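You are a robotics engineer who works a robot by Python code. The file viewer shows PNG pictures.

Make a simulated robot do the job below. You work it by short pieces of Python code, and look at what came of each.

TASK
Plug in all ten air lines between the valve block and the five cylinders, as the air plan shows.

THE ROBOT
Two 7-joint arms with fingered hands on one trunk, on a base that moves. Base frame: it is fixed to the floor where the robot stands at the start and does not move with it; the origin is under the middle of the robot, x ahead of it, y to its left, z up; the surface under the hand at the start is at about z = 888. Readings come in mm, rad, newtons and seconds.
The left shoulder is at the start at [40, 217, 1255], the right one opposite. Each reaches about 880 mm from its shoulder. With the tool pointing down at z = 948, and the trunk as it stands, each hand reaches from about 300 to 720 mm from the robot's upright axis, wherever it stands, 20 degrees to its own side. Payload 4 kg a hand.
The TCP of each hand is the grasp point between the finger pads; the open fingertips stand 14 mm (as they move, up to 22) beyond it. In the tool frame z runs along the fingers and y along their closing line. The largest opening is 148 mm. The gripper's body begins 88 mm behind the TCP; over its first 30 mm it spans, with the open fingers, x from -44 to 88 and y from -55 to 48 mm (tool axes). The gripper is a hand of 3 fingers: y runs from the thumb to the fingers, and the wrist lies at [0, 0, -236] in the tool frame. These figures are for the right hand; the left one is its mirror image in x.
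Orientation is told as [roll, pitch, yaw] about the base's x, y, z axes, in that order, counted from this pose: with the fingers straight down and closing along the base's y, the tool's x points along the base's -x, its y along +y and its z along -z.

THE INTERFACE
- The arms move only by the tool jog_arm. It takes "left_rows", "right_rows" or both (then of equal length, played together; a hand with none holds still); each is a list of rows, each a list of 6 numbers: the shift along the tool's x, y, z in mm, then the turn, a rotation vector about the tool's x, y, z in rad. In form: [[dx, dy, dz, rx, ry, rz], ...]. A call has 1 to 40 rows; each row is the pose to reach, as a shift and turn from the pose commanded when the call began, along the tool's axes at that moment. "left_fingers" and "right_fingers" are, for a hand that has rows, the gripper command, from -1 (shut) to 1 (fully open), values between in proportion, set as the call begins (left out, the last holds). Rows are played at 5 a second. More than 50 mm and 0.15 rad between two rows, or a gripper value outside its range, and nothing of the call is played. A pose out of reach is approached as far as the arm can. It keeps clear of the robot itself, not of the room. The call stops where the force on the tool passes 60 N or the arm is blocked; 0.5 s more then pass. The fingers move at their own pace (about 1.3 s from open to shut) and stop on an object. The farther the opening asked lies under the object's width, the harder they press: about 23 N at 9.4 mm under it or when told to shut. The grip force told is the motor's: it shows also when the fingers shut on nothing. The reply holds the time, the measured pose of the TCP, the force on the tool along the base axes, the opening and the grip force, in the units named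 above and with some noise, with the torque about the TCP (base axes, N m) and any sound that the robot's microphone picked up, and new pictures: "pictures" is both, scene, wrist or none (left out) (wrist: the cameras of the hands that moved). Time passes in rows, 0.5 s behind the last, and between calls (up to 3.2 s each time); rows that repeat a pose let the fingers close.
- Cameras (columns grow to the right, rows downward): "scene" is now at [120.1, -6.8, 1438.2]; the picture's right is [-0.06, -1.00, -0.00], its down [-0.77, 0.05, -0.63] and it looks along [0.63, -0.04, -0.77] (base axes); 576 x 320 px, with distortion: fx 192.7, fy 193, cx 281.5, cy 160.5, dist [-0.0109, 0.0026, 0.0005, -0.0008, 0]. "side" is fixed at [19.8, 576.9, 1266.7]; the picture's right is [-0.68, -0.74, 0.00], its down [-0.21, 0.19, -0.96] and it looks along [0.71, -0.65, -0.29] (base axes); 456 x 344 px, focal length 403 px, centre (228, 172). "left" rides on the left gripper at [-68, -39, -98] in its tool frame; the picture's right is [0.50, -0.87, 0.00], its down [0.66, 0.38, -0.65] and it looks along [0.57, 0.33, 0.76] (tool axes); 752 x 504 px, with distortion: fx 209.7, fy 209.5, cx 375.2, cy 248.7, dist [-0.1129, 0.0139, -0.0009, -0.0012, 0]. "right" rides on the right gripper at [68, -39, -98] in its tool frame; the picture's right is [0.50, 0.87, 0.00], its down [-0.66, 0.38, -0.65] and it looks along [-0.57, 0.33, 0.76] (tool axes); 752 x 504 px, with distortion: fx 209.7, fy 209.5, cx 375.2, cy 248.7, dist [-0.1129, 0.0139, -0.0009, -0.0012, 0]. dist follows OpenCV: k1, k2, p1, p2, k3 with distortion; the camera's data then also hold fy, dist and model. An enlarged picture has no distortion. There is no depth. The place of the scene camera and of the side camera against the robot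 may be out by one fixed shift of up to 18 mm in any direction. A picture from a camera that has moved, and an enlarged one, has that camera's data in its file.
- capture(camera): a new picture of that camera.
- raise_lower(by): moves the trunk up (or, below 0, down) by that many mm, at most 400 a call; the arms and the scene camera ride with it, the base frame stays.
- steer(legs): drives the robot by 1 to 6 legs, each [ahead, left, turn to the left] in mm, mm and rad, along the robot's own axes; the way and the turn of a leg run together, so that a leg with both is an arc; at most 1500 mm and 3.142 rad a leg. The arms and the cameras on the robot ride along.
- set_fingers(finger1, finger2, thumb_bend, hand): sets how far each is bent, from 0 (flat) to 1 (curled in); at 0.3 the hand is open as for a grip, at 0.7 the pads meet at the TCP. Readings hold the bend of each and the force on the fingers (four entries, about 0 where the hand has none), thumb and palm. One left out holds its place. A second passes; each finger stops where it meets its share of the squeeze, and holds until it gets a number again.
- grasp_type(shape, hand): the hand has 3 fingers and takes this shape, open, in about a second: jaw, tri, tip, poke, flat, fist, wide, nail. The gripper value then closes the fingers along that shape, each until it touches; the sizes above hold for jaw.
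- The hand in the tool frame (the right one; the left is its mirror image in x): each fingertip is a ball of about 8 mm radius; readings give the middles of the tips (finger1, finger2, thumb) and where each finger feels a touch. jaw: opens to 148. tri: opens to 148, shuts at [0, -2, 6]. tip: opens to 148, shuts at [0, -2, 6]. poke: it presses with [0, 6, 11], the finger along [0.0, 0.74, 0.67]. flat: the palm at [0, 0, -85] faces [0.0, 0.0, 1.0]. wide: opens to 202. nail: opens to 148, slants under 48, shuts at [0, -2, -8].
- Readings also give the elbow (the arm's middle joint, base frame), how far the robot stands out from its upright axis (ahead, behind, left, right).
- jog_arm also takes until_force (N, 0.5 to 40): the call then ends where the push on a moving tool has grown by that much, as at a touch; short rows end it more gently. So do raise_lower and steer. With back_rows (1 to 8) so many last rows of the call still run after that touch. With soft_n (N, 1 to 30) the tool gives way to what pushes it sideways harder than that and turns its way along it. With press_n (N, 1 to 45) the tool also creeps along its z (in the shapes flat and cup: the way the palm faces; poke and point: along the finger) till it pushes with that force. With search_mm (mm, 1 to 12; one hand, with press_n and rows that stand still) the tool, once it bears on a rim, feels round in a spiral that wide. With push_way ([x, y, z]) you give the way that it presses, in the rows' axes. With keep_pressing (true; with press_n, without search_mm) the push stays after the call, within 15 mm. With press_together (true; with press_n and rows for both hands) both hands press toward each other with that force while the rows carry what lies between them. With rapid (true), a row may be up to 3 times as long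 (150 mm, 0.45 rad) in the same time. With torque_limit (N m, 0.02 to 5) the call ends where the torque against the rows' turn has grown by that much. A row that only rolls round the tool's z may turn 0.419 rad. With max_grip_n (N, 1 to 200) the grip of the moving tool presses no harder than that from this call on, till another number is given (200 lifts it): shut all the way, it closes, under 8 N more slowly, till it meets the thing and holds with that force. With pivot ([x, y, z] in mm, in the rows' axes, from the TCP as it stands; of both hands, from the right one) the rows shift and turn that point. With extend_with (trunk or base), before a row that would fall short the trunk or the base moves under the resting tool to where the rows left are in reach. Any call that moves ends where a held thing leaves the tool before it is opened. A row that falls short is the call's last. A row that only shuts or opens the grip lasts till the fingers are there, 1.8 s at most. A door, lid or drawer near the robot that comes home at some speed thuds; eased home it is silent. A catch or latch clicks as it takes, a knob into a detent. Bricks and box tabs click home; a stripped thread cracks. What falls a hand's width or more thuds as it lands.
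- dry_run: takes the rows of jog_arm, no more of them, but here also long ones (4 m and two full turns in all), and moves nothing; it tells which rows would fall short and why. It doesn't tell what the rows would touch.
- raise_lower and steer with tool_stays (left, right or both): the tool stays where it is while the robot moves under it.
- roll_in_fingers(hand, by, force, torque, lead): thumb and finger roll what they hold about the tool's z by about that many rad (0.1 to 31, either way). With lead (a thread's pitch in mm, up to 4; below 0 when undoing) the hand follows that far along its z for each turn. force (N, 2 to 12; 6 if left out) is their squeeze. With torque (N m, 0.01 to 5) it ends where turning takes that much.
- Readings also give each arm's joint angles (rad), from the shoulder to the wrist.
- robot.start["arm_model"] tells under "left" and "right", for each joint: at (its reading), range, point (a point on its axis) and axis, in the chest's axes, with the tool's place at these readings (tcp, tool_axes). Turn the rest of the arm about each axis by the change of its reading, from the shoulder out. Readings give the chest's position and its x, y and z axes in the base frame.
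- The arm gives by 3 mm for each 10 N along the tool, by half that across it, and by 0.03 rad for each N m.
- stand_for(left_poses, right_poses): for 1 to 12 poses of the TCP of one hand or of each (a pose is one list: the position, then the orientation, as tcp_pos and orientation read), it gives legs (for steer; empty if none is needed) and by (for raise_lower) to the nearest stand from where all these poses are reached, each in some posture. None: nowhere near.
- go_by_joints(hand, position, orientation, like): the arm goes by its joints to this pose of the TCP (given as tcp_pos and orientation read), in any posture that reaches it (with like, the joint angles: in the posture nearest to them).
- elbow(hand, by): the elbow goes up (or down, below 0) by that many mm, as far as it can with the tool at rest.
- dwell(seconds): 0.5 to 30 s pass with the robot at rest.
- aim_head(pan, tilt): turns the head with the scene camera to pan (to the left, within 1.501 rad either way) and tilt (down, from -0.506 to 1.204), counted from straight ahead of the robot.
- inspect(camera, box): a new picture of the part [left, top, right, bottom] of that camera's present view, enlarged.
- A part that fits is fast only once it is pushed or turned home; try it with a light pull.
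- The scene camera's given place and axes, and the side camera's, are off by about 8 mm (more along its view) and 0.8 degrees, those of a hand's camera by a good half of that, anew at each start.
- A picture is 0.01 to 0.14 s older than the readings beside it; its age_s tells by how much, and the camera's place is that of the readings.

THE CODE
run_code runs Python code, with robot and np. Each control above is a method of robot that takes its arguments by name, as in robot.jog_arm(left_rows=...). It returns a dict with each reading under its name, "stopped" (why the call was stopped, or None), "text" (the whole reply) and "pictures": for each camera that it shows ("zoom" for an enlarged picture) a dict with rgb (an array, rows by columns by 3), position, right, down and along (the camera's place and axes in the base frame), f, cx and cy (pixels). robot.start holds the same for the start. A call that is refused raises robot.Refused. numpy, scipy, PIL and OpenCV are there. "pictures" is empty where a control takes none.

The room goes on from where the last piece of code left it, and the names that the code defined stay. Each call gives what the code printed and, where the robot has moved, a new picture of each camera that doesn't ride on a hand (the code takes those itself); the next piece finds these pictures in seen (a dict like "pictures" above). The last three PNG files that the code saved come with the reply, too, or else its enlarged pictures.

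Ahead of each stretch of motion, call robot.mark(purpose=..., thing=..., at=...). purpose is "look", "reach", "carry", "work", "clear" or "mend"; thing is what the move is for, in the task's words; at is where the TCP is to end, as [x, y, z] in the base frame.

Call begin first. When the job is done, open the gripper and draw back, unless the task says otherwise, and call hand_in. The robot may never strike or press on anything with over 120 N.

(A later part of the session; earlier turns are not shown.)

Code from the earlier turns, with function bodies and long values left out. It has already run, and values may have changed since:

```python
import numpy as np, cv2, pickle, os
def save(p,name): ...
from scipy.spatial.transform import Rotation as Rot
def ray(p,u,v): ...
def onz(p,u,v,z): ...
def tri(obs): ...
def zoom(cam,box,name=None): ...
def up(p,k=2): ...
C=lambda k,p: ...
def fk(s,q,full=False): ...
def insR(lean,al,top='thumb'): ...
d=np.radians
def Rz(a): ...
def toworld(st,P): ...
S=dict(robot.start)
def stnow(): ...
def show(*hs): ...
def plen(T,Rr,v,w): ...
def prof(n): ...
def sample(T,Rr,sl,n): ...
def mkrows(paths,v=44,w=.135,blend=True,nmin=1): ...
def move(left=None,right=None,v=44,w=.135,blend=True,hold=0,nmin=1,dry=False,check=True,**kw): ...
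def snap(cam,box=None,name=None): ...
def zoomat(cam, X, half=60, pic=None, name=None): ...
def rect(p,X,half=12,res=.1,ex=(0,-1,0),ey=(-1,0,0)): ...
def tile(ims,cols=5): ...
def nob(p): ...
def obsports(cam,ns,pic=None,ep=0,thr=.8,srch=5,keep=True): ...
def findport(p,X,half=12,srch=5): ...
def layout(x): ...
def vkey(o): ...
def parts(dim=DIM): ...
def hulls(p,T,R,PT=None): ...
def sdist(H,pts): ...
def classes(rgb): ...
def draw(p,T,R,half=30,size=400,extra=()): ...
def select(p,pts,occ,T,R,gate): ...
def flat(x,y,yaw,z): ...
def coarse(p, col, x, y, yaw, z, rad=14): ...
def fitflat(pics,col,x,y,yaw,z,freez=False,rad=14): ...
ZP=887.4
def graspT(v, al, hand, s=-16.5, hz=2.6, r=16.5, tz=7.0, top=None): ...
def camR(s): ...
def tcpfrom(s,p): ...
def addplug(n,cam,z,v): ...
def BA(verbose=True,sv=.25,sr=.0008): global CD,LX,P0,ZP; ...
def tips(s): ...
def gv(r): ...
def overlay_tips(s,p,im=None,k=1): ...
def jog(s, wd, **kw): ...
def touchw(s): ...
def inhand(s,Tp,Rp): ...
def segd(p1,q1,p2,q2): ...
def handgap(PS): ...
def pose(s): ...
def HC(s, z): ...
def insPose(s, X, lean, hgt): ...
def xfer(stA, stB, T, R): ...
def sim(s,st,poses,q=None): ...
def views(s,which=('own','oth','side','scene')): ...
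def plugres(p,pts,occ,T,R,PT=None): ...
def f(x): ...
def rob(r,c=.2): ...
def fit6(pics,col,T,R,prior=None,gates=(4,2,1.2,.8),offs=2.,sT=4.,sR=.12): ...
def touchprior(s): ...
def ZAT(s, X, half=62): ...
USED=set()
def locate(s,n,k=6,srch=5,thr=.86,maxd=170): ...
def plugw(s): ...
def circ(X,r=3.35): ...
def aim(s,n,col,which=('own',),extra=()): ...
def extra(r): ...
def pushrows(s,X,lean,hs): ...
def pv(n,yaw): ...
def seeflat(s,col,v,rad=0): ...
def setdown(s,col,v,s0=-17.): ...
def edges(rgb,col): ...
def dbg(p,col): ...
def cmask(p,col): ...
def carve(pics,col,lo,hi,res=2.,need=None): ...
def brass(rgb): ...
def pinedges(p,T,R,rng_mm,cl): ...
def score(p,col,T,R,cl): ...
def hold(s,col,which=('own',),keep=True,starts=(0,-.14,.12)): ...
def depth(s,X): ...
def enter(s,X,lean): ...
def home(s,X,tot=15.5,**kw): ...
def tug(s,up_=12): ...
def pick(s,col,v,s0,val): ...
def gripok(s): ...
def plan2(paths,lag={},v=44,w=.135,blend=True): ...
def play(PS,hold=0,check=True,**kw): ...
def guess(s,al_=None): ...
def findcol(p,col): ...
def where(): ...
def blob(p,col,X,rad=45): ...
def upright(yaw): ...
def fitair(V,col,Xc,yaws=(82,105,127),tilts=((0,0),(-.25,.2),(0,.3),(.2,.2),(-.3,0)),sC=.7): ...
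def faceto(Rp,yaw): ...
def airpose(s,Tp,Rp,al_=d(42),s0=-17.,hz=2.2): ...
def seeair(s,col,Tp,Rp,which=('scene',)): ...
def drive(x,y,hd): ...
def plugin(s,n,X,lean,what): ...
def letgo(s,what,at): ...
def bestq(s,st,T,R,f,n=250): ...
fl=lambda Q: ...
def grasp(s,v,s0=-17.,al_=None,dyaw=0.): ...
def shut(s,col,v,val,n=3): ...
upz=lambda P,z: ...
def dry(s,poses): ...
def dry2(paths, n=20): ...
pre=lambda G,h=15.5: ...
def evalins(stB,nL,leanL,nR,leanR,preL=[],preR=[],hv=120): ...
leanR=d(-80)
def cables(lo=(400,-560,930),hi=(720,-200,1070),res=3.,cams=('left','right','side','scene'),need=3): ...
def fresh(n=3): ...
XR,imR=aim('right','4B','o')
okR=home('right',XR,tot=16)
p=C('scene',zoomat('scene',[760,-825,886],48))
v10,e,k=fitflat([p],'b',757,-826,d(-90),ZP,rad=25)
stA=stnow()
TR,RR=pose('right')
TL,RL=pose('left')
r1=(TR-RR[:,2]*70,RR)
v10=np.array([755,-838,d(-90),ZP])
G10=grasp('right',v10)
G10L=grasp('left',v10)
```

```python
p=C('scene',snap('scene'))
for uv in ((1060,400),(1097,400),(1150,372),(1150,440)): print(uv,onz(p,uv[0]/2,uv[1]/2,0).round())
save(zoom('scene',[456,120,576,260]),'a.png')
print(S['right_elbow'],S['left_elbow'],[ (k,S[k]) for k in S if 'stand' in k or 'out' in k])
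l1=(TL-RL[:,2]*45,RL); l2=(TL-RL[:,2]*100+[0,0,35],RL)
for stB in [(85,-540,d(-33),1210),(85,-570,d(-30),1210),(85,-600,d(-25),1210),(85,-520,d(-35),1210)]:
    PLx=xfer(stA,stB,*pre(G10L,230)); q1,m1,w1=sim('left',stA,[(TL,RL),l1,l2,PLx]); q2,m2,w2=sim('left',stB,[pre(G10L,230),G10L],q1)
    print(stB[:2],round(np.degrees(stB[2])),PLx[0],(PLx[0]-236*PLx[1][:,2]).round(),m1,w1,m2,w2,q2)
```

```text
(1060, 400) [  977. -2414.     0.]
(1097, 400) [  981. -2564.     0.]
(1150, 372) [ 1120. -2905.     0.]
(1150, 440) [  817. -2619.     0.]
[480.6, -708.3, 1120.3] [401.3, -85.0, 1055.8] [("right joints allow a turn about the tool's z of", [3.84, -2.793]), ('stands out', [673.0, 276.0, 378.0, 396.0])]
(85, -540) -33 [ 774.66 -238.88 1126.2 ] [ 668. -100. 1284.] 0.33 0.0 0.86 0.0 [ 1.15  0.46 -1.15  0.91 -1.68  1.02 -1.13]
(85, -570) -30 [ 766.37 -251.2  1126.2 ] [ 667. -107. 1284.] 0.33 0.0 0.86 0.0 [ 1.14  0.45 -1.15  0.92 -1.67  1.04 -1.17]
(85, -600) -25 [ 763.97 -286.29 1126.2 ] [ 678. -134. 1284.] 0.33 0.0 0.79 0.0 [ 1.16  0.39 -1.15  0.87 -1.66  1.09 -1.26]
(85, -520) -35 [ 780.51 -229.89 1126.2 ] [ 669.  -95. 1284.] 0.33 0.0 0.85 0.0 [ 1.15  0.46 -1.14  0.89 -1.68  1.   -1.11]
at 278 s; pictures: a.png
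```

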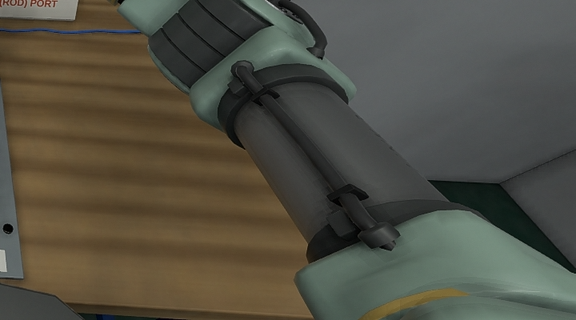

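```python
stB=(85,-570,d(-30),1210)
letgo('right','orange line at valve port 4 B',[611,-642,1150])
stA=stnow(); TR,RR=pose('right'); TL,RL=pose('left')
l1=(TL-RL[:,2]*45,RL); l2=(TL-RL[:,2]*100+[10,0,45],RL); r1=(TR-RR[:,2]*45,RR); r2=(TR-RR[:,2]*100+[0,0,15],RR)
PLx=xfer(stA,stB,np.array([640,-770,1180.]),G10L[1]); PRx=(np.array([611,-642,1150.]),RR)
PS=plan2({'left':[l1,l2,PLx],'right':[r1,r2,PRx]},v=40); print(PLx[0],handgap(PS))
robot.mark(purpose='clear',thing='orange line at valve port 4 B and the ejector front port',at=[float(x) for x in PLx[0]])
r=play(PS); show(); save(up(snap('scene')),'a.png'); save(zoomat('side',[560,-420,1020],80),'b.png')
```

```text
open [0.0, 0.1, 0.1, 0.0, 0.4, 0.0] [-0.5, -0.3, 0.7]
[ 642.4  -274.01 1180.3 ] [240. 239. 237. 233. 223. 222. 231. 249. 269. 282. 285. 289. 293. 298. 304. 309. 316. 322. 329. 336. 344. 352. 360. 367. 371.]
left T [ 641.3 -273.6 1180.5] F [0.2, 0.0, 0.0] tq [0.01, 0.01, -0.01] w 6.9 gf 0.1 q [ 1.61  0.77 -1.2   1.74 -1.8   1.32 -0.43]
   tips [[-16.1, 9.3, 6.3], [17.0, 9.4, 5.7], [1.0, -3.9, 2.2]] ff [0.0, 0.1, 0.1, 0.0, 0.0, 0.0] bend [0.64, 0.64, 0.69] []
right T [ 613.  -640.7 1147.6] F [0.6, 0.4, 0.2] tq [-0.01, -0.01, 0.03] w 8.5 gf 0.0 q [ 1.57  0.9  -1.1   1.41  2.79 -2.16 -0.2 ]
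   tips [[17.4, 8.5, 6.0], [-16.7, 9.6, 4.8], [0.0, -6.7, 2.2]] ff [0.0, 0.0, 0.0, 0.1, 0.0, 0.0] bend [0.64, 0.64, 0.68] []
t 284.7 base [71.8, -423.8, 0.079] 1210.3
at 285 s; pictures: scene, side, a.png, b.png
```

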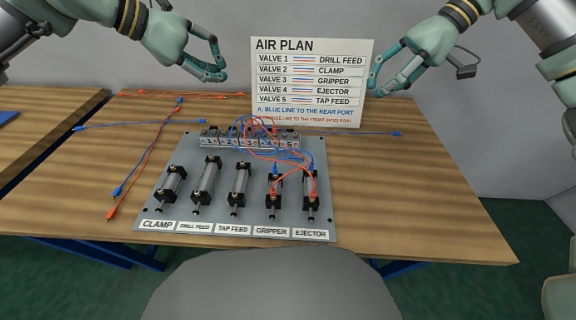

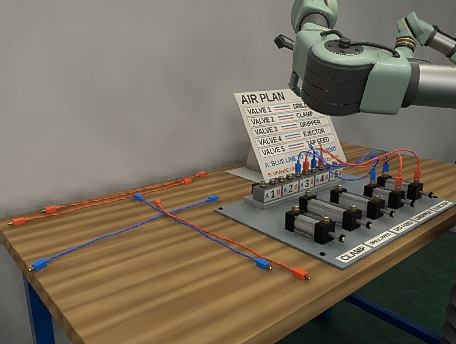

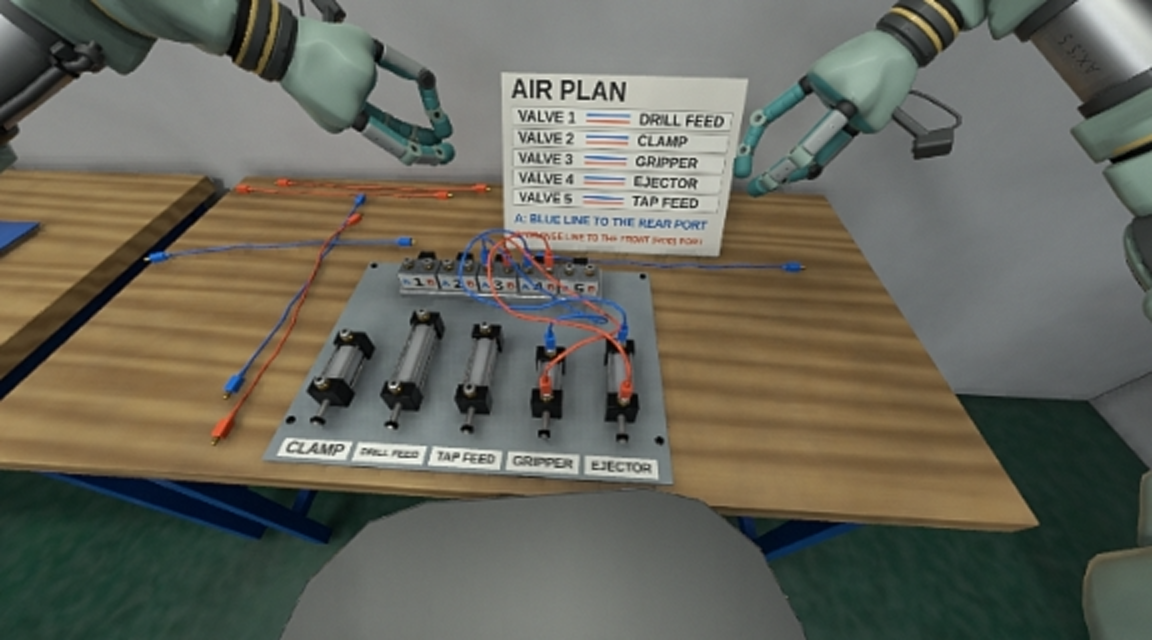

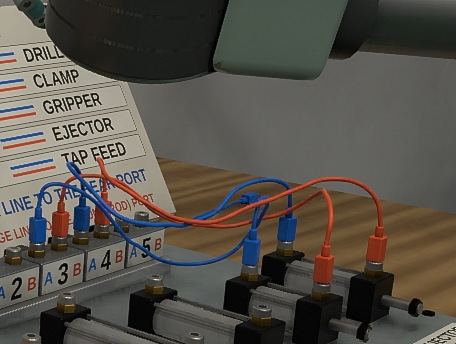

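```python
import warnings; warnings.filterwarnings('ignore')
cb,im,V=cables(need=3); save(im,'a.png')
p=C('scene',zoomat('scene',[755,-825,886],48)); 
v10,e,k=fitflat([p],'b',755,-838,d(-90),ZP,rad=25); print(v10,np.degrees(v10[2]),e,k); i1=draw(p,*flat(*v10),half=40)
p2=ZAT('right',[755,-825,886]); print(p2 is None)
ims=[i1]
if p2 is not None:
    w,e,k=fitflat([p2],'b',*v10,rad=15); print(w,np.degrees(w[2]),e,k); ims.append(draw(p2,*flat(*w),half=40))
save(tile(ims,2),'b.png'); save(V[3],'c.png')
```

```text
[ 754.32 -863.57   -1.61  885.84] -92.07898421399601 0.08415690004002921 127
False
[ 752.97 -856.24   -1.61  885.84] -92.18077892940929 0.5929680565359525 255
at 285 s; pictures: a.png, b.png, c.png
```

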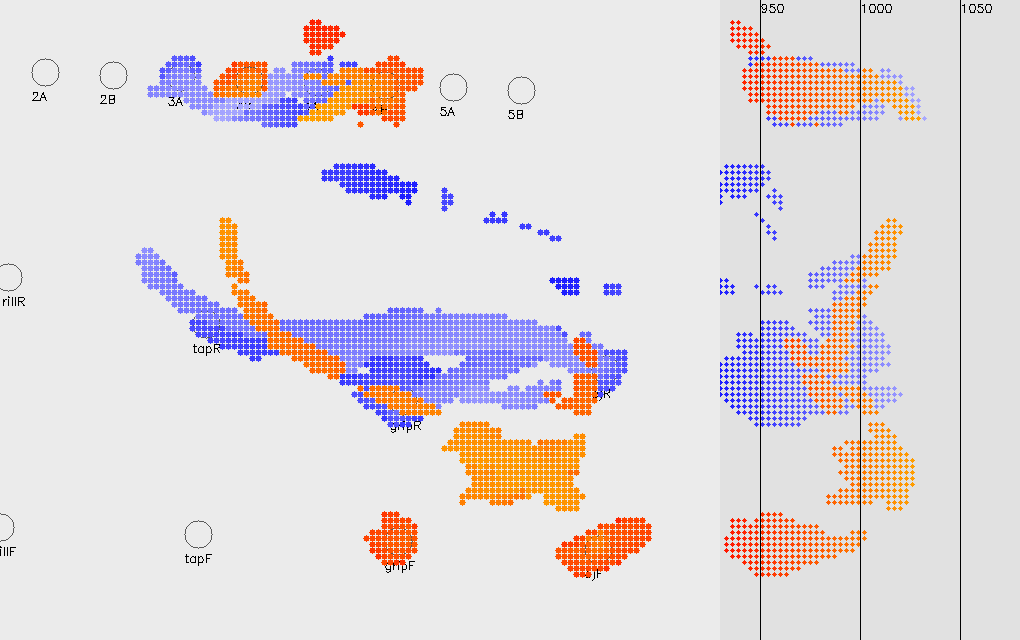

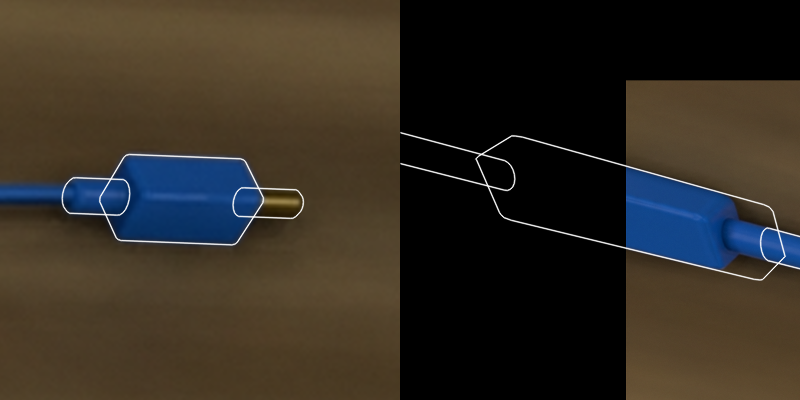

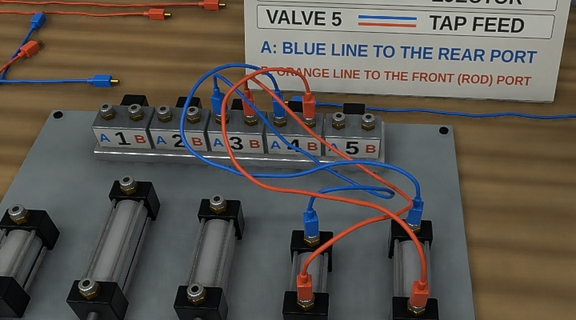

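```python
G10L=grasp('left',v10); stB=(85,-590,d(-30),1210)
robot.mark(purpose='reach',thing='blue air line behind the valve block, free plug',at=[float(x) for x in G10L[0]])
r=drive(*stB[:3]); print(stnow())
p=C('scene',zoomat('scene',[755,-850,886],48)); w,e,k=fitflat([p],'b',*v10,rad=15); print(w,np.degrees(w[2]),e,k)
TL,RL=pose('left'); print(TL)
p2=ZAT('left',[755,-850,886],40)
if p2 is not None:
    w2,e,k=fitflat([p2],'b',*v10,rad=15); print(w2,np.degrees(w2[2]),e,k); save(tile([draw(p,*flat(*w),half=40),draw(p2,*flat(*w2),half=40)],2),'a.png')
save(up(snap('scene')),'b.png')
```

```text
(87.4, -593.1, -0.514, 1210.2)
[ 751.88 -866.58   -1.6   885.84] -91.93351089791156 0.11513709993588081 115
[ 643.14 -786.99 1182.18]
[ 753.23 -863.72   -1.61  885.84] -92.2830513479331 0.2274180148706175 387
at 288 s; pictures: scene, side, a.png, b.png
```

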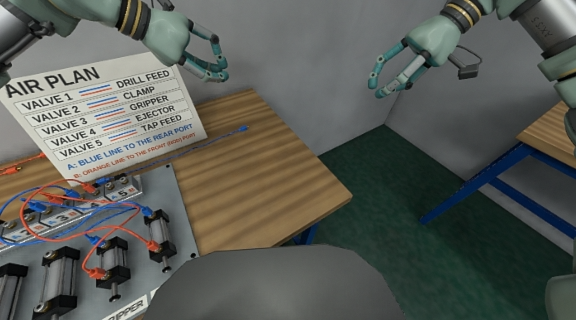

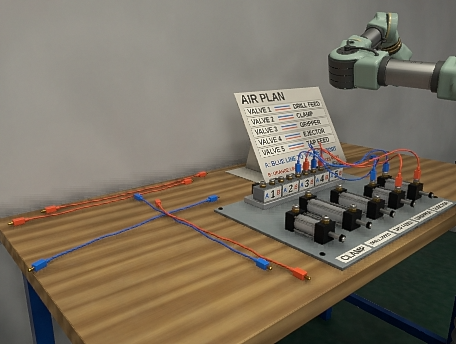

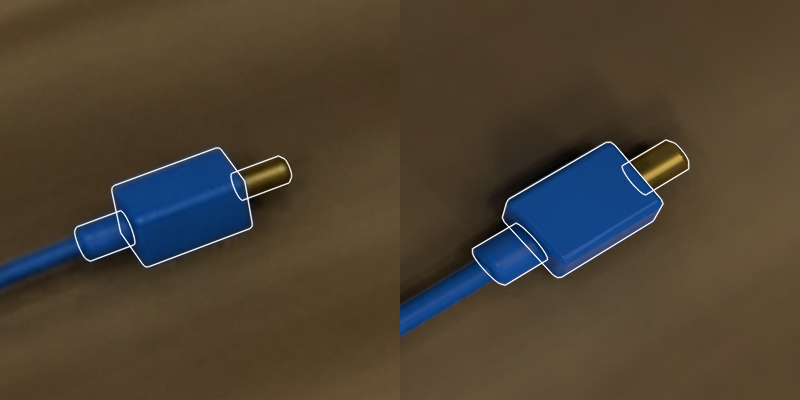

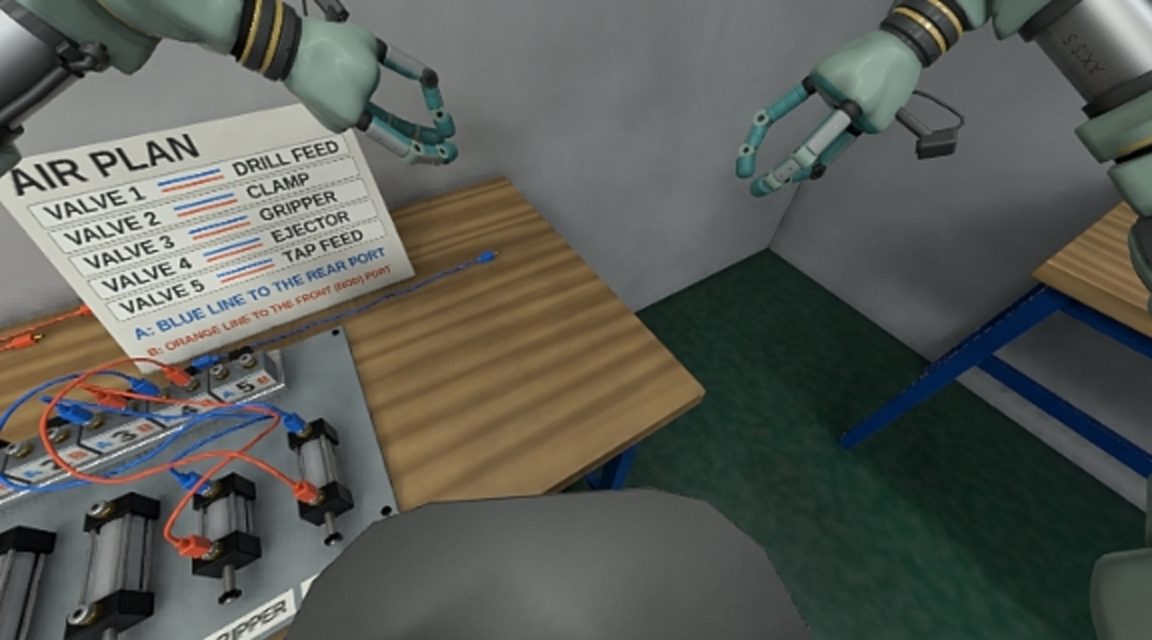

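```python
ps=C('side',snap('side'))
for uv in ((234.5,92.5),(266,181)):
    o,dd=ray(ps,*uv); print((o+dd*(-290-o[1])/dd[1]).round())
v10=w2.copy(); G10L=grasp('left',v10)
q,m,w_=sim('left',stnow(),[pose('left'),pre(G10L,90),G10L]); t,r_,ps_,ax=fk('left',q,True); print(q,m,toworld(stnow(),ps_).round())
save(np.zeros((8,8,3),np.uint8),'a.png')
```

```text
[ 935. -290. 1148.]
[ 796. -290.  898.]
[ 1.17  0.43 -1.2   0.87 -1.59  1.06 -1.25] 0.83 [[ 192. -485. 1211.]
 [ 226. -424. 1211.]
 [ 329. -430. 1173.]
 [ 568. -473. 1089.]
 [ 644. -524. 1070.]
 [ 761. -672. 1054.]
 [ 759. -713. 1018.]]
at 288 s; pictures: a.png
```

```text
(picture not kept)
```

```python
robot.mark(purpose='reach',thing='blue air line behind the valve block, free plug',at=[float(x) for x in G10L[0]])
r=move(left=[pre(G10L,90),pre(G10L)],hold=1,left_fingers=gv(19.5)); 
v10,im=seeflat('left','b',v10,rad=6)
ok,v10,ims=pick('left','b',v10,-17.,-.95); print(ok,gripok('left')); save(tile([im]+ims,3),'a.png'); show('left')
```

```text
plug [ 752.78 -863.84] yaw -92.5 rms 0.07 370 shift [-0.44 -0.12] -0.2
plug [ 752.52 -863.78] yaw -92.3 rms 0.29 263 shift [-0.26  0.06] 0.2
F [0.7, 0.6, 2.1] ff [1.0, 1.7, 0.0, 0.0, 0.0, 0.0] tips mid in plug frame [-18.54   1.48   3.76] z 898.9014111949499
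shut ff [16.7, 16.6, 0.0, 0.0, 10.5, 0.1] bend [0.69, 0.69, 0.68] w 11.7 F [0.0, 0.0, 1.0]
left scores [-1.8, -2.5, -1.7] rms 0.16 alpha 37.2 face [ 0.03 -4.16 18.81] change [ 0.58  0.04 -0.05] 0.8 deg touches [[-16.3, 7.1, 3.6], [-16.6, -6.1, 2.9], [-11.6, -0.5, 5.5]]
True True
left T [ 753.6 -848.3  896.5] F [0.0, 0.0, 1.0] tq [-0.03, 0.02, -0.02] w 11.7 gf 19.6 q [ 1.17  0.45 -1.2   0.94 -1.61  1.04 -1.2 ]
   tips [[-11.2, 3.1, 4.3], [11.2, 3.2, 3.9], [-0.3, -6.0, 2.3]] ff [16.7, 16.6, 0.0, 0.0, 10.5, 0.1] bend [0.69, 0.69, 0.68] [('left_touch', [[-7.2, 2.9, 3.7], [6.1, 3.5, 3.7], [0.3, -1.6, 6.3]])]
t 293.4 base [87.5, -593.1, -0.516] 1209.9
at 293 s; pictures: scene, side, a.png
```

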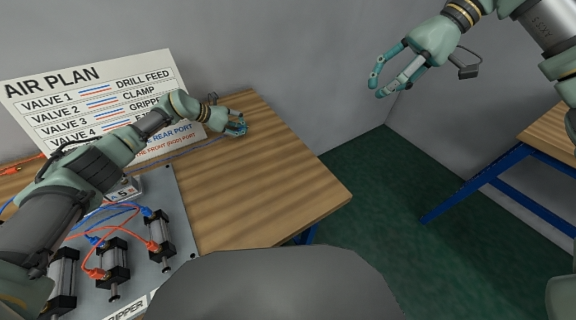

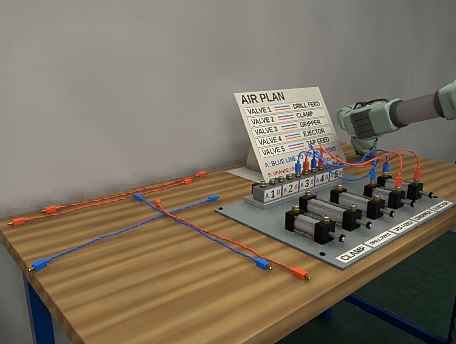

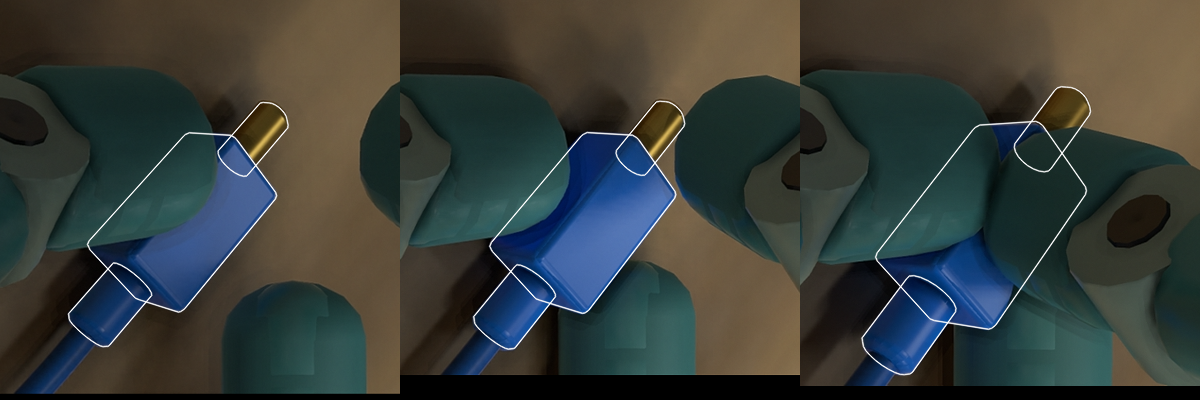

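```python
TL,RL=pose('left'); TR,RR=pose('right')
wp=[(np.array(x,float),RL) for x in ([750,-846,1000],[735,-840,1200],[700,-830,1300],[655,-800,1332],[650,-790,1370],[650,-790,1445])]
print(sim('left',stnow(),[(TL,RL)]+wp))
Rst=insR(d(-85),d(42)); stand=(np.array([650,-830,1060.]),Rst)
print(sim('right',stnow(),[(TR,RR),stand,(np.array([645,-735,1005.]),Rst)]))
P1=mkrows({'left':wp[:3]},v=46)[1]['left']
# slow last part, sampled by hand
def lin(pts,ns,R):
    out=[]
    for a,b,n in zip(pts[:-1],pts[1:],ns): out+=[(np.array(a)+(np.array(b)-a)*i/n,R) for i in range(1,n+1)]
    return out
Lp=lin([TL,TL+[0,0,12],TL+[-1,1,45],[748,-845,1035],[735,-840,1210],[712,-834,1283],[690,-822,1312],[660,-803,1332],[651,-793,1348],[650,-790,1372],[650,-790,1432],[650,-790,1445]],[1,1,2,4,2,1,2,2,2,3,2],RL)
Rp_=mkrows({'right':[stand]},v=40)[1]['right']; n=len(Lp); Rp_=[(TR,RR)]*(n-len(Rp_))+Rp_
PS={'left':Lp,'right':Rp_}; print(n,handgap(PS))
robot.mark(purpose='carry',thing='blue air line from behind the valve block',at=[650,-790,1445])
r=play(PS,right_fingers=gv(24)); show(); save(up(snap('scene')),'a.png'); save(snap('right'),'b.png'); save(snap('left'),'c.png')
```

```text
(array([ 2.17,  0.43, -1.31,  0.84, -1.64,  1.89, -1.01]), np.float64(0.79), np.float64(0.0))
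(array([ 1.48, -0.35, -0.71,  0.09,  2.11, -2.09, -1.01]), np.float64(0.05), np.float64(36.3))
22 [476. 460. 440. 424. 412. 405. 403. 405. 405. 409. 411. 399. 379. 359. 340. 324. 309. 300. 294. 292. 287. 287.]
right hand would fall short: row 21, 22 (row 21: the arm is stretched; short by 25.0 mm and 0.035 rad; no clear posture reaches the last pose from here; it does with the base 100.0 mm ahead and 0.0 to the left; it does with the tool turned by [0.035, -0.384, -0.349] rad about the base axes; with extend_with the robot looks for a place from which the rows are in reach)
left fingertips at the last pose, as now bent (base frame): [[659.0, -790.0, 1440.0], [637.0, -789.0, 1440.0], [648.0, -794.0, 1448.0]]
right fingertips at the last pose, as now bent (base frame): [[632.0, -820.0, 1062.0], [666.0
left T [ 753.6 -848.3  896.5] F [0.0, 0.0, 1.0] tq [-0.03, 0.02, -0.02] w 11.7 gf 19.6 q [ 1.17  0.45 -1.2   0.94 -1.61  1.04 -1.2 ]
   tips [[-11.2, 3.1, 4.3], [11.2, 3.2, 3.9], [-0.3, -6.0, 2.3]] ff [16.7, 16.6, 0.0, 0.0, 10.5, 0.1] bend [0.69, 0.69, 0.68] [('left_touch', [[-7.2, 2.9, 3.7], [6.1, 3.5, 3.7], [0.3, -1.6, 6.3]])]
right T [  410.6 -1074.1  1148.4] F [0.0, 0.0, 0.4] tq [0.02, -0.02, 0.0] w 8.4 gf 0.0 q [ 1.57  0.9  -1.1   1.41  2.79 -2.16 -0.2 ]
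   tips [[17.4, 8.5, 6.0], [-16.7, 9.6, 4.8], [0.0, -6.7, 2.2]] ff [0.1, 0.0, 0.0, 0.0, 0.0, 0.0] bend [0.64, 0.64, 0.68] []
t 293.4 base [87.5, -593.1, -0.516] 1209.9
at 293 s; pictures: scene, side, a.png, b.png, c.png
```

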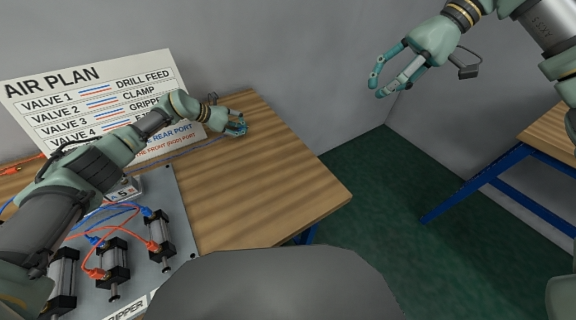

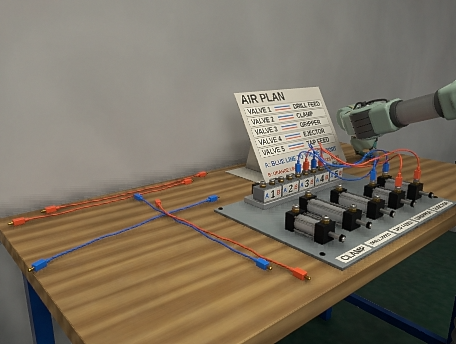

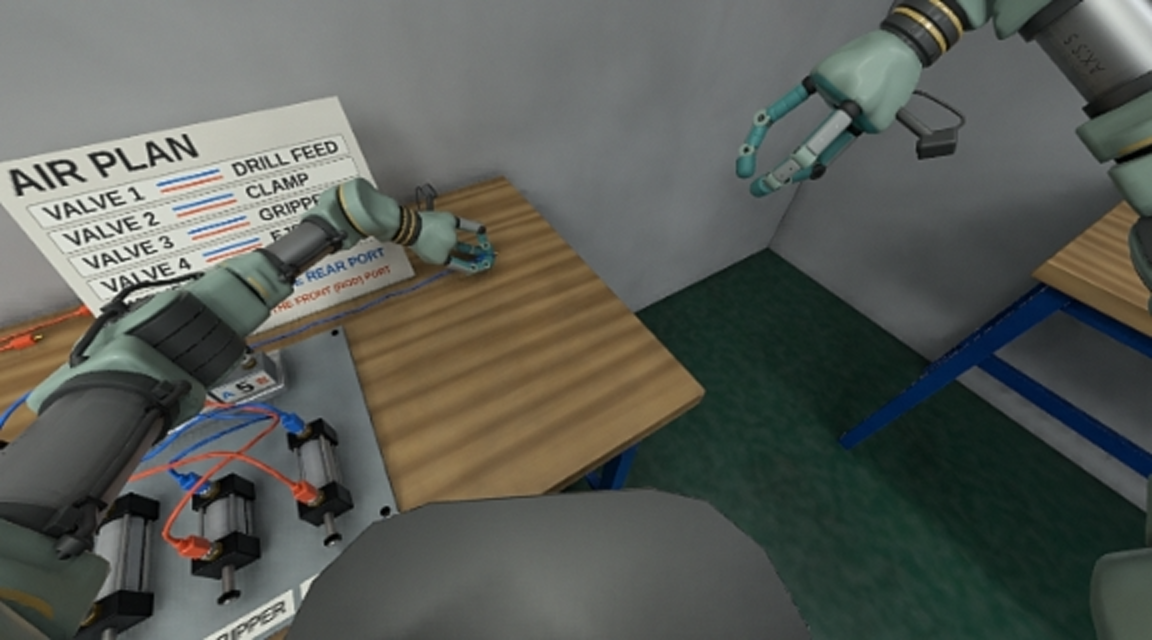

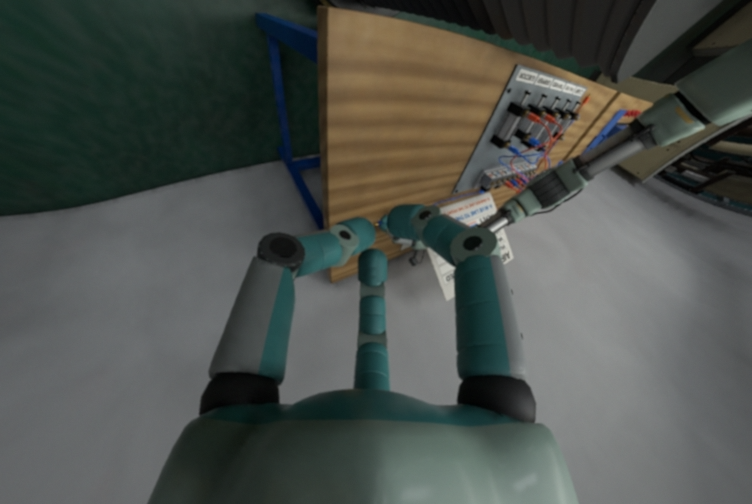

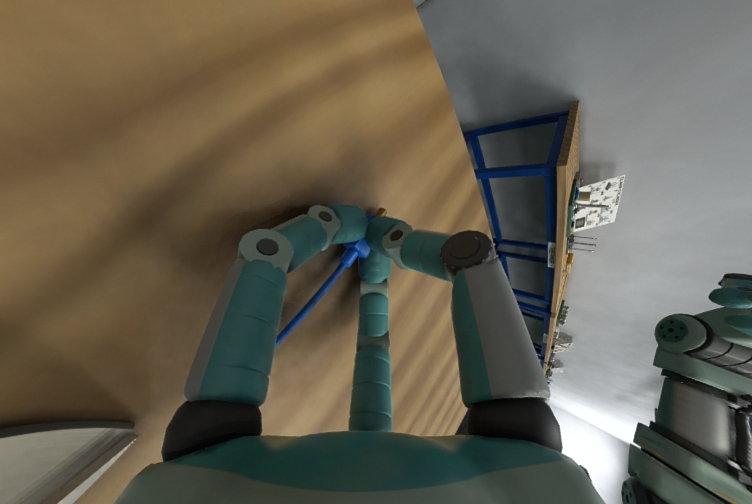

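```python
p=C('scene',snap('scene')); print('table corners',onz(p,704/2,393/2,880).round(),onz(p,503/2,177/2,880).round())
for hx,hy in ((560,-800),(540,-830),(520,-800),(500,-780)):
    o=[sim('right',stnow(),[(TR,RR),(np.array([hx+50*np.cos(d(le)),hy+50*np.sin(d(le)),1050.]),insR(d(le),d(42))),(np.array([hx,hy,1005.]),insR(d(le),d(42)))])[1:] for le in (-135,-120,-105,-90,-75,-60,-45,-30)]
    print(hx,hy,[(float(a),float(b)) for a,b in o],sim('left',stnow(),[(TL,RL),(np.array([735,-840,1200.]),RL),(np.array([hx,hy-60,1335.]),RL),(np.array([hx,hy-60,1445.]),RL)]))
save(np.zeros((8,8,3),np.uint8),'a.png')
```

```text
table corners [ 314. -991.  880.] [ 1002. -1018.   880.]
560 -800 [(0.19, 0.0), (0.16, 0.0), (0.14, 0.0), (0.11, 0.0), (0.09, 0.0), (0.0, 122.5), (0.0, 627.1), (0.0, 935.3)] (array([ 2.16,  0.35, -1.24,  1.1 , -1.66,  1.72, -0.62]), np.float64(0.75), np.float64(0.0))
540 -830 [(0.19, 0.0), (0.16, 0.0), (0.14, 0.0), (0.11, 0.0), (0.02, 0.0), (0.0, 135.6), (0.0, 555.7), (0.0, 765.1)] (array([ 2.16,  0.28, -1.23,  1.08, -1.67,  1.69, -0.56]), np.float64(0.68), np.float64(0.0))
520 -800 [(0.2, 0.0), (0.17, 0.0), (0.14, 0.0), (0.11, 0.0), (0.08, 0.0), (0.0, 117.4), (0.0, 321.1), (0.0, 591.1)] (array([ 2.17,  0.36, -1.2 ,  1.25, -1.67,  1.69, -0.46]), np.float64(0.76), np.float64(0.0))
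500 -780 [(0.18, 0.0), (0.17, 0.0), (0.14, 0.0), (0.11, 0.0), (0.08, 0.0), (0.0, 66.3), (0.0, 375.8), (0.0, 913.9)] (array([ 2.18,  0.41, -1.18,  1.37, -1.66,  1.69, -0.38]), np.float64(0.77), np.float64(0.0))
at 293 s; pictures: a.png
```

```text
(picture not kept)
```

```python
Rst=insR(d(-110),d(42)); stand=(np.array([505,-905,1050.]),Rst)
pts=[TL,TL+[0,0,12],TL+[-1,1,45],[748,-846,1035],[725,-850,1210],[670,-868,1283],[610,-880,1310],[545,-882,1328],[523,-870,1346],[519,-866,1372],[519,-866,1432],[519,-866,1445]]
Lp=lin(pts,[1,1,2,4,2,2,2,2,2,3,2],RL); n=len(Lp)
Lp=[(T,Rz(d(-18)*np.clip((i-5)/11,0,1))@R) for i,(T,R) in enumerate(Lp)]
Rp_=mkrows({'right':[stand]},v=30)[1]['right']; Rp_=[(TR,RR)]*(n-len(Rp_))+Rp_
PS={'left':Lp,'right':Rp_}; print(n,handgap(PS))
robot.mark(purpose='carry',thing='blue air line from behind the valve block',at=[519,-866,1445])
r=play(PS,right_fingers=gv(24)); show(); save(up(snap('scene')),'a.png'); save(snap('right'),'b.png'); save(snap('left'),'c.png')
```

```text
23 [476. 460. 440. 423. 408. 398. 392. 391. 372. 358. 339. 322. 307. 295. 294. 288. 284. 282. 284. 289. 294. 293. 296.]
left T [ 516.3 -863.4 1444. ] F [1.1, 0.6, -1.0] tq [0.01, -0.01, -0.01] w 9.8 gf 15.8 q [ 2.15  0.3  -1.21  1.03 -1.51  1.82 -0.92]
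   tips [[-11.3, 3.9, 4.6], [11.2, 3.7, 4.4], [0.0, -5.2, 3.0]] ff [18.8, 18.7, 0.0, 0.1, 5.0, 0.0] bend [0.69, 0.69, 0.69] [('left_touch', [[-7.0, 4.0, 4.8], [6.1, 3.0, 4.3], [-0.1, -1.6, 6.0]])]
right T [ 505.  -902.7 1051. ] F [0.1, 0.2, 0.6] tq [0.01, -0.01, 0.0] w 32.5 gf 0.2 q [ 1.27  0.61 -1.02  1.59  2.39 -1.73 -0.27]
   tips [[21.1, 12.7, 6.3], [-20.4, 12.0, 5.6], [0.2, -24.5, 6.2]] ff [0.0, 0.0, 0.0, 0.0, 0.0, 0.0] bend [0.61, 0.62, 0.61] []
t 299.5 base [87.5, -593.1, -0.514] 1209.9
at 301 s; pictures: scene, side, a.png, b.png, c.png
```

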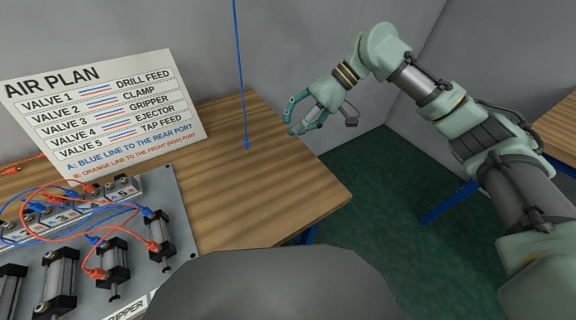

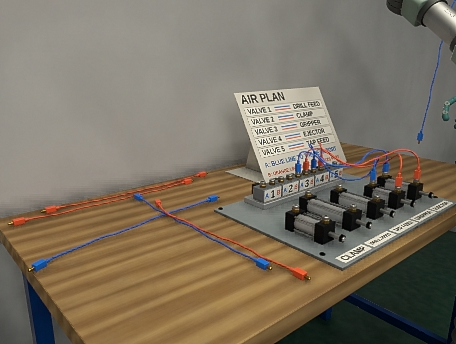

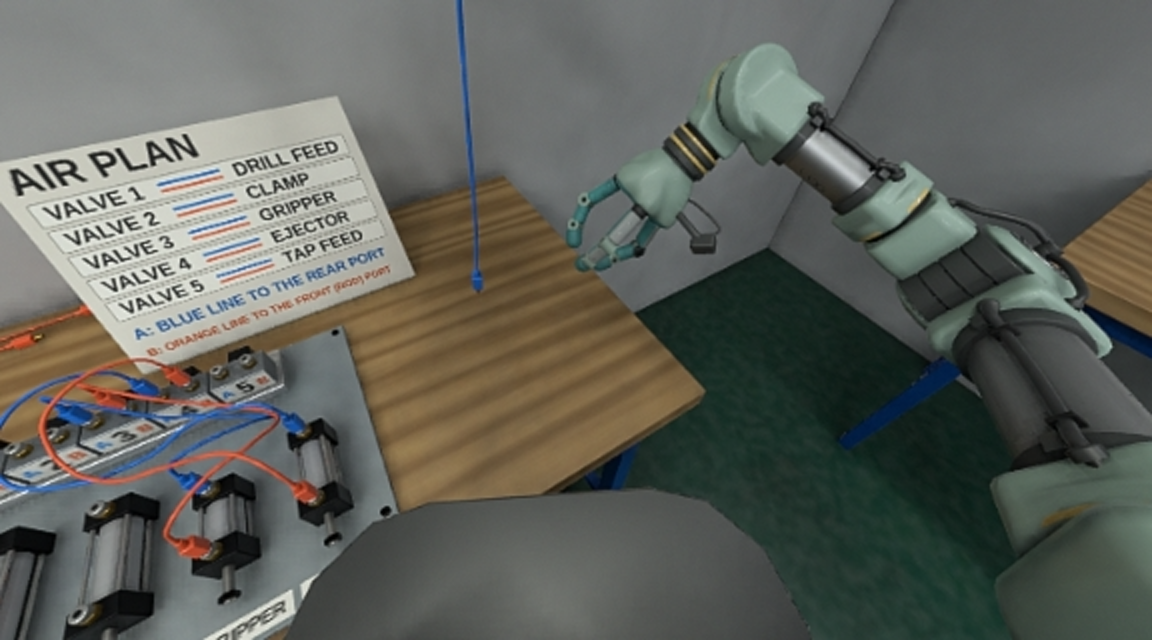

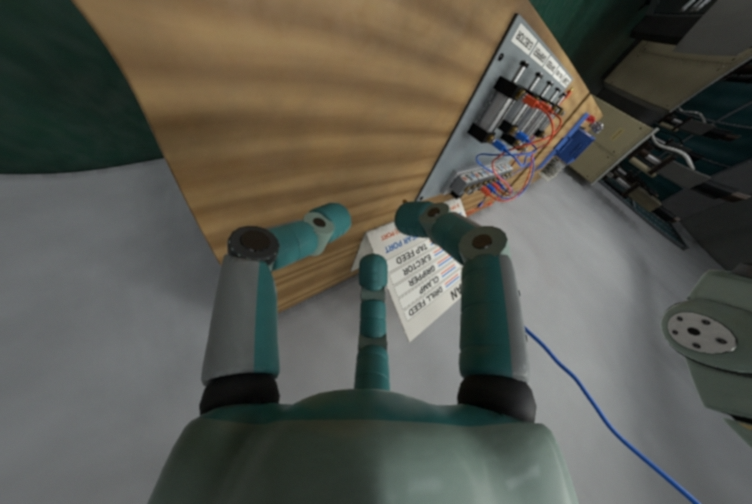

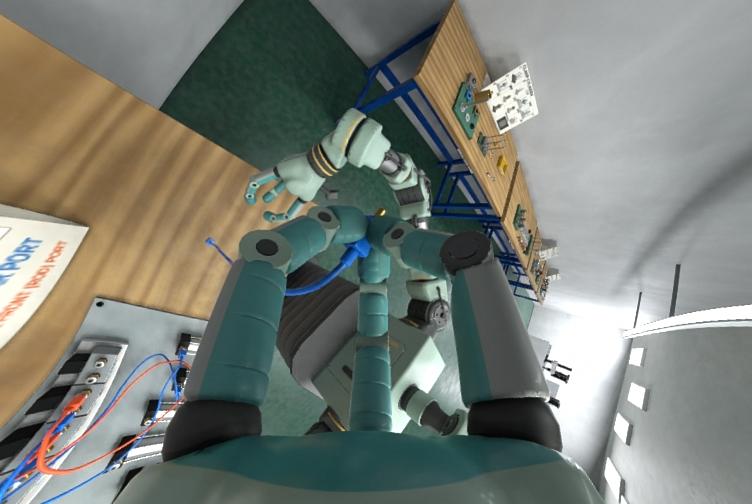

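```python
def hang(holder,col,X,other=None):
    a=C('scene',zoomat('scene',X,48)); b=ZAT(holder,X,62); O=[(a,)+blob(a,col,X,70),(b,)+blob(b,col,X,70)]
    Y,res=tri(O); return Y,res,(a,b)
Xh=np.array([545,-795,1000.])
for i in range(4):
    Xh,res,(a,b)=hang('left','b',Xh); print(Xh,np.round(res,1))
save(a,'a.png'); save(b,'b.png')
```

```text
[ 539.95 -806.39 1005.06] [1.1 1.1]
[ 539.   -807.09 1004.18] [1.3 1.3]
[ 538.56 -807.58 1004.93] [1.2 1.2]
[ 538.28 -807.79 1005.03] [1.3 1.3]
at 305 s; pictures: a.png, b.png
```

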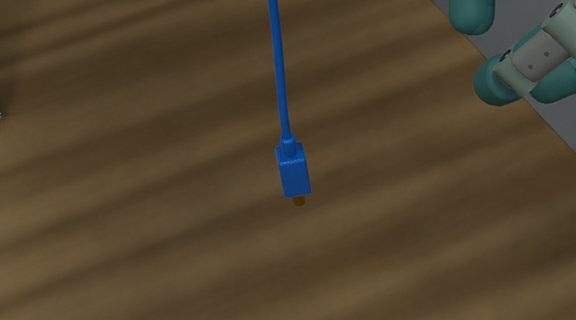

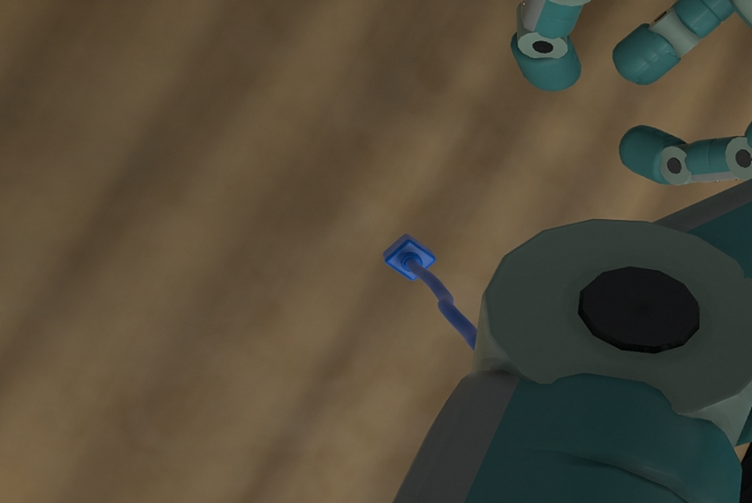

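```python
Xh,res,(a,b)=hang('left','b',Xh); print(Xh,res)
sc_,Tp,Rp,ims=fitair([a,b],'b',Xh,yaws=(-130,-110,-90,-70),tilts=((0,0),(.15,.1),(-.15,0)),sC=2)
Rp=faceto(Rp,d(-110)); print(Tp,Rp[:,0],np.degrees(np.arctan2(Rp[1,2],Rp[0,2])))
A=airpose('right',Tp,Rp); A0=(A[0]+25*Rp[:,2],A[1]); print(A[0],sim('right',stnow(),[pose('right'),A0,A]))
save(tile(ims,2),'a.png')
```

```text
[ 535.8  -809.95 1003.98] [1.3640447089760996, 1.3640447089762444]
187.4 [ 532.32 -810.34  991.66] [-0.24  0.05 -0.97] u yaw -109
190.7 [ 532.   -810.24  991.63] [-0.26  0.05 -0.96] u yaw -109
192.6 [ 532.08 -810.26  991.71] [-0.25  0.05 -0.97] u yaw -109
195.9 [ 531.79 -810.14  991.78] [-0.27  0.06 -0.96] u yaw -109
[ 532.32 -810.34  991.66] [-0.24  0.05 -0.97] -109.02091675520303
[ 532.61 -821.56 1007.7 ] (array([ 1.27,  0.35, -1.13,  1.36,  2.43, -1.79, -0.14]), np.float64(0.4), np.float64(0.0))
at 312 s; pictures: a.png
```

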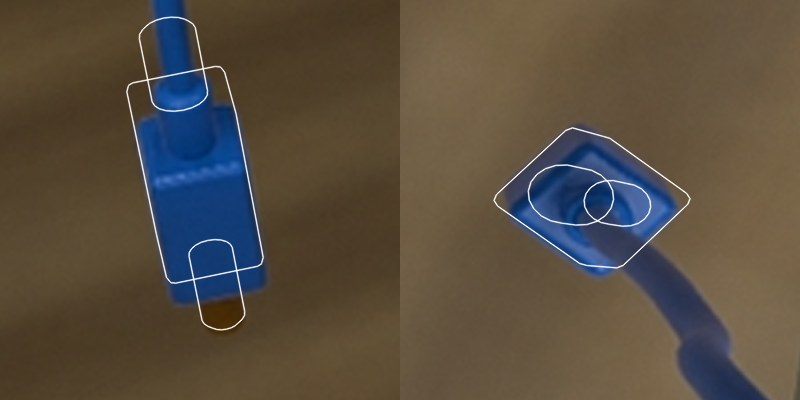

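```python
Xh,res,(a,b)=hang('left','b',Xh); print(Xh,res)
c=C('side',zoomat('side',Xh,38)); 
sc_,Tp,Rp,ims=fitair([a],'b',Xh,yaws=(-130,-110,-90),tilts=((0,0),(.12,0),(-.12,0),(0,.12),(0,-.12)),sC=2)
Rp=faceto(Rp,d(-110)); print(Tp,Rp[:,0],np.degrees(np.arctan2(Rp[1,2],Rp[0,2])))
save(tile(ims+[draw(b,Tp,Rp,half=26),draw(c,Tp,Rp,half=26)],3),'a.png')
```

```text
[ 535.59 -810.48 1004.56] [1.384698978686822, 1.3846989786867416]
120.3 [ 530.67 -810.54  992.27] [-0.3   0.08 -0.95] u yaw -109
123.9 [ 530.63 -810.52  992.33] [-0.3   0.08 -0.95] u yaw -109
124.9 [ 530.52 -810.5   992.36] [-0.31  0.08 -0.95] u yaw -109
125.1 [ 530.37 -810.56  992.38] [-0.32  0.09 -0.94] u yaw -112
[ 530.67 -810.54  992.27] [-0.3   0.08 -0.95] -109.23051746449094
at 316 s; pictures: a.png
```

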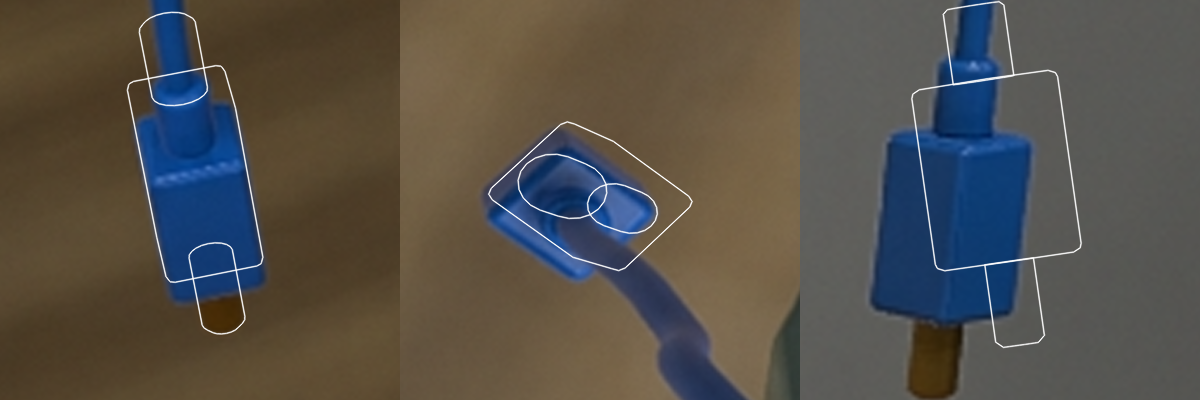

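```python
def fitair2(V,col,Xc,yaws,dzs=(0,-4,-8),tilts=((0,0),(.12,0),(-.12,0),(0,.12),(0,-.12)),offs=2.):
    CL=[edges(p['rgb'],col)[2] for p in V]; out=[]
    for yw in yaws:
      for dz in dzs:
        for tx,ty in tilts:
            Rp=Rot.from_rotvec([ty,-tx,0]).as_matrix()@upright(d(yw)); T=Xc+[0,0,dz]+12*Rp[:,0]
            out.append((sum(score(p,col,T,Rp,cl) for p,cl in zip(V[:2],CL)),T,Rp))
    out.sort(key=lambda o:o[0]); res=[]
    for _,T,Rp in out[:5]:
        (Tp,Rp),e,ims,of=fit6(V,col,T,Rp,offs=offs,sT=10,sR=.3,gates=(4,2,1.2,.8))
        res.append((sum(score(p,col,Tp+(of[3*i-3:3*i] if i else 0),Rp,cl) for i,(p,cl) in enumerate(zip(V,CL))),Tp,Rp,ims,of))
    res.sort(key=lambda o:o[0])
    for sc_,Tp,Rp,_,of in res[:3]: print(round(sc_,1),Tp,Rp[:,0],'u yaw %.0f'%np.degrees(np.arctan2(Rp[1,2],Rp[0,2])),of)
    return res[0][:4]
sc_,Tp,Rp,ims=fitair2([a,b,c],'b',Xh,(-125,-110,-95),offs=3.)
Rp=faceto(Rp,d(-110)); save(tile(ims,3),'a.png')
```

```text
60.7 [ 535.68 -812.8   984.09] [-0.01 -0.03 -1.  ] u yaw -110 [-0.18  3.32  0.29  2.88  1.02 -0.13]
63.3 [ 535.77 -812.82  984.05] [-0.01 -0.03 -1.  ] u yaw -109 [-0.28  3.35  0.31  2.81  0.99 -0.09]
64.4 [ 535.74 -812.8   984.06] [-0.01 -0.03 -1.  ] u yaw -109 [-0.25  3.34  0.32  2.83  1.02 -0.11]
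at 316 s; pictures: a.png
```

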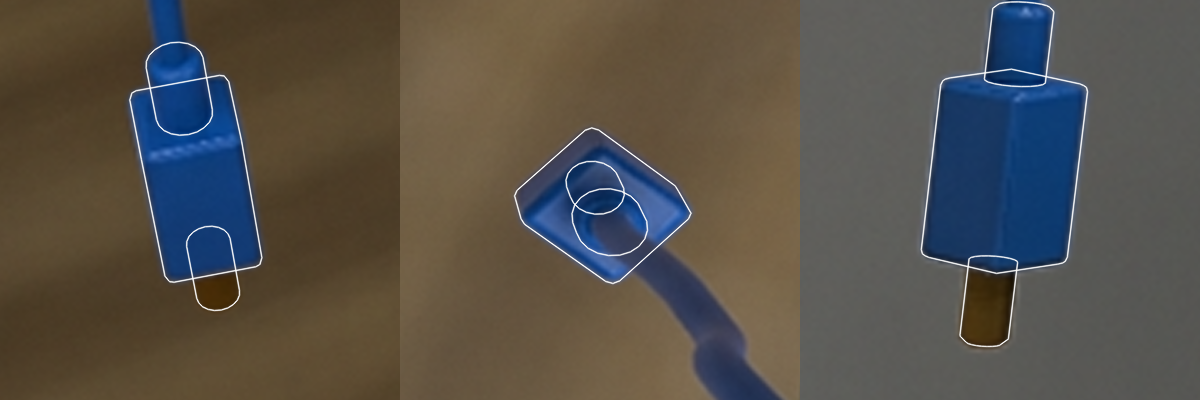

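```python
Tp=Tp+[.6,1.5,0]
A=airpose('right',Tp,Rp); A0=(A[0]+25*Rp[:,2],A[1])
robot.mark(purpose='reach',thing='hanging plug of the blue air line',at=[float(x) for x in A[0]])
r=move(right=[A0],v=30,hold=1); show('right')
T2,R2,ims=seeair('right','b',Tp,Rp,which=('scene','side')); save(tile(ims,3),'a.png')
```

```text
right T [ 524.2 -844.4  999.7] F [-0.4, 0.2, -0.6] tq [0.03, -0.01, -0.01] w 32.5 gf 0.1 q [ 1.2   0.49 -1.07  1.63  2.19 -1.63 -0.22]
   tips [[21.1, 12.7, 6.3], [-20.4, 12.0, 5.6], [0.2, -24.5, 6.2]] ff [0.0, 0.1, 0.0, 0.0, 0.1, 0.0] bend [0.61, 0.62, 0.61] []
t 318.1 base [87.4, -593.1, -0.514] 1211.6
air plug [ 536.83 -808.32  985.  ] shift [0.55 2.98 0.91] turn 3.2 rms 0.22 [-1.44 -3.69  0.11  0.65  0.25 -0.09]
at 319 s; pictures: scene, side, a.png
```

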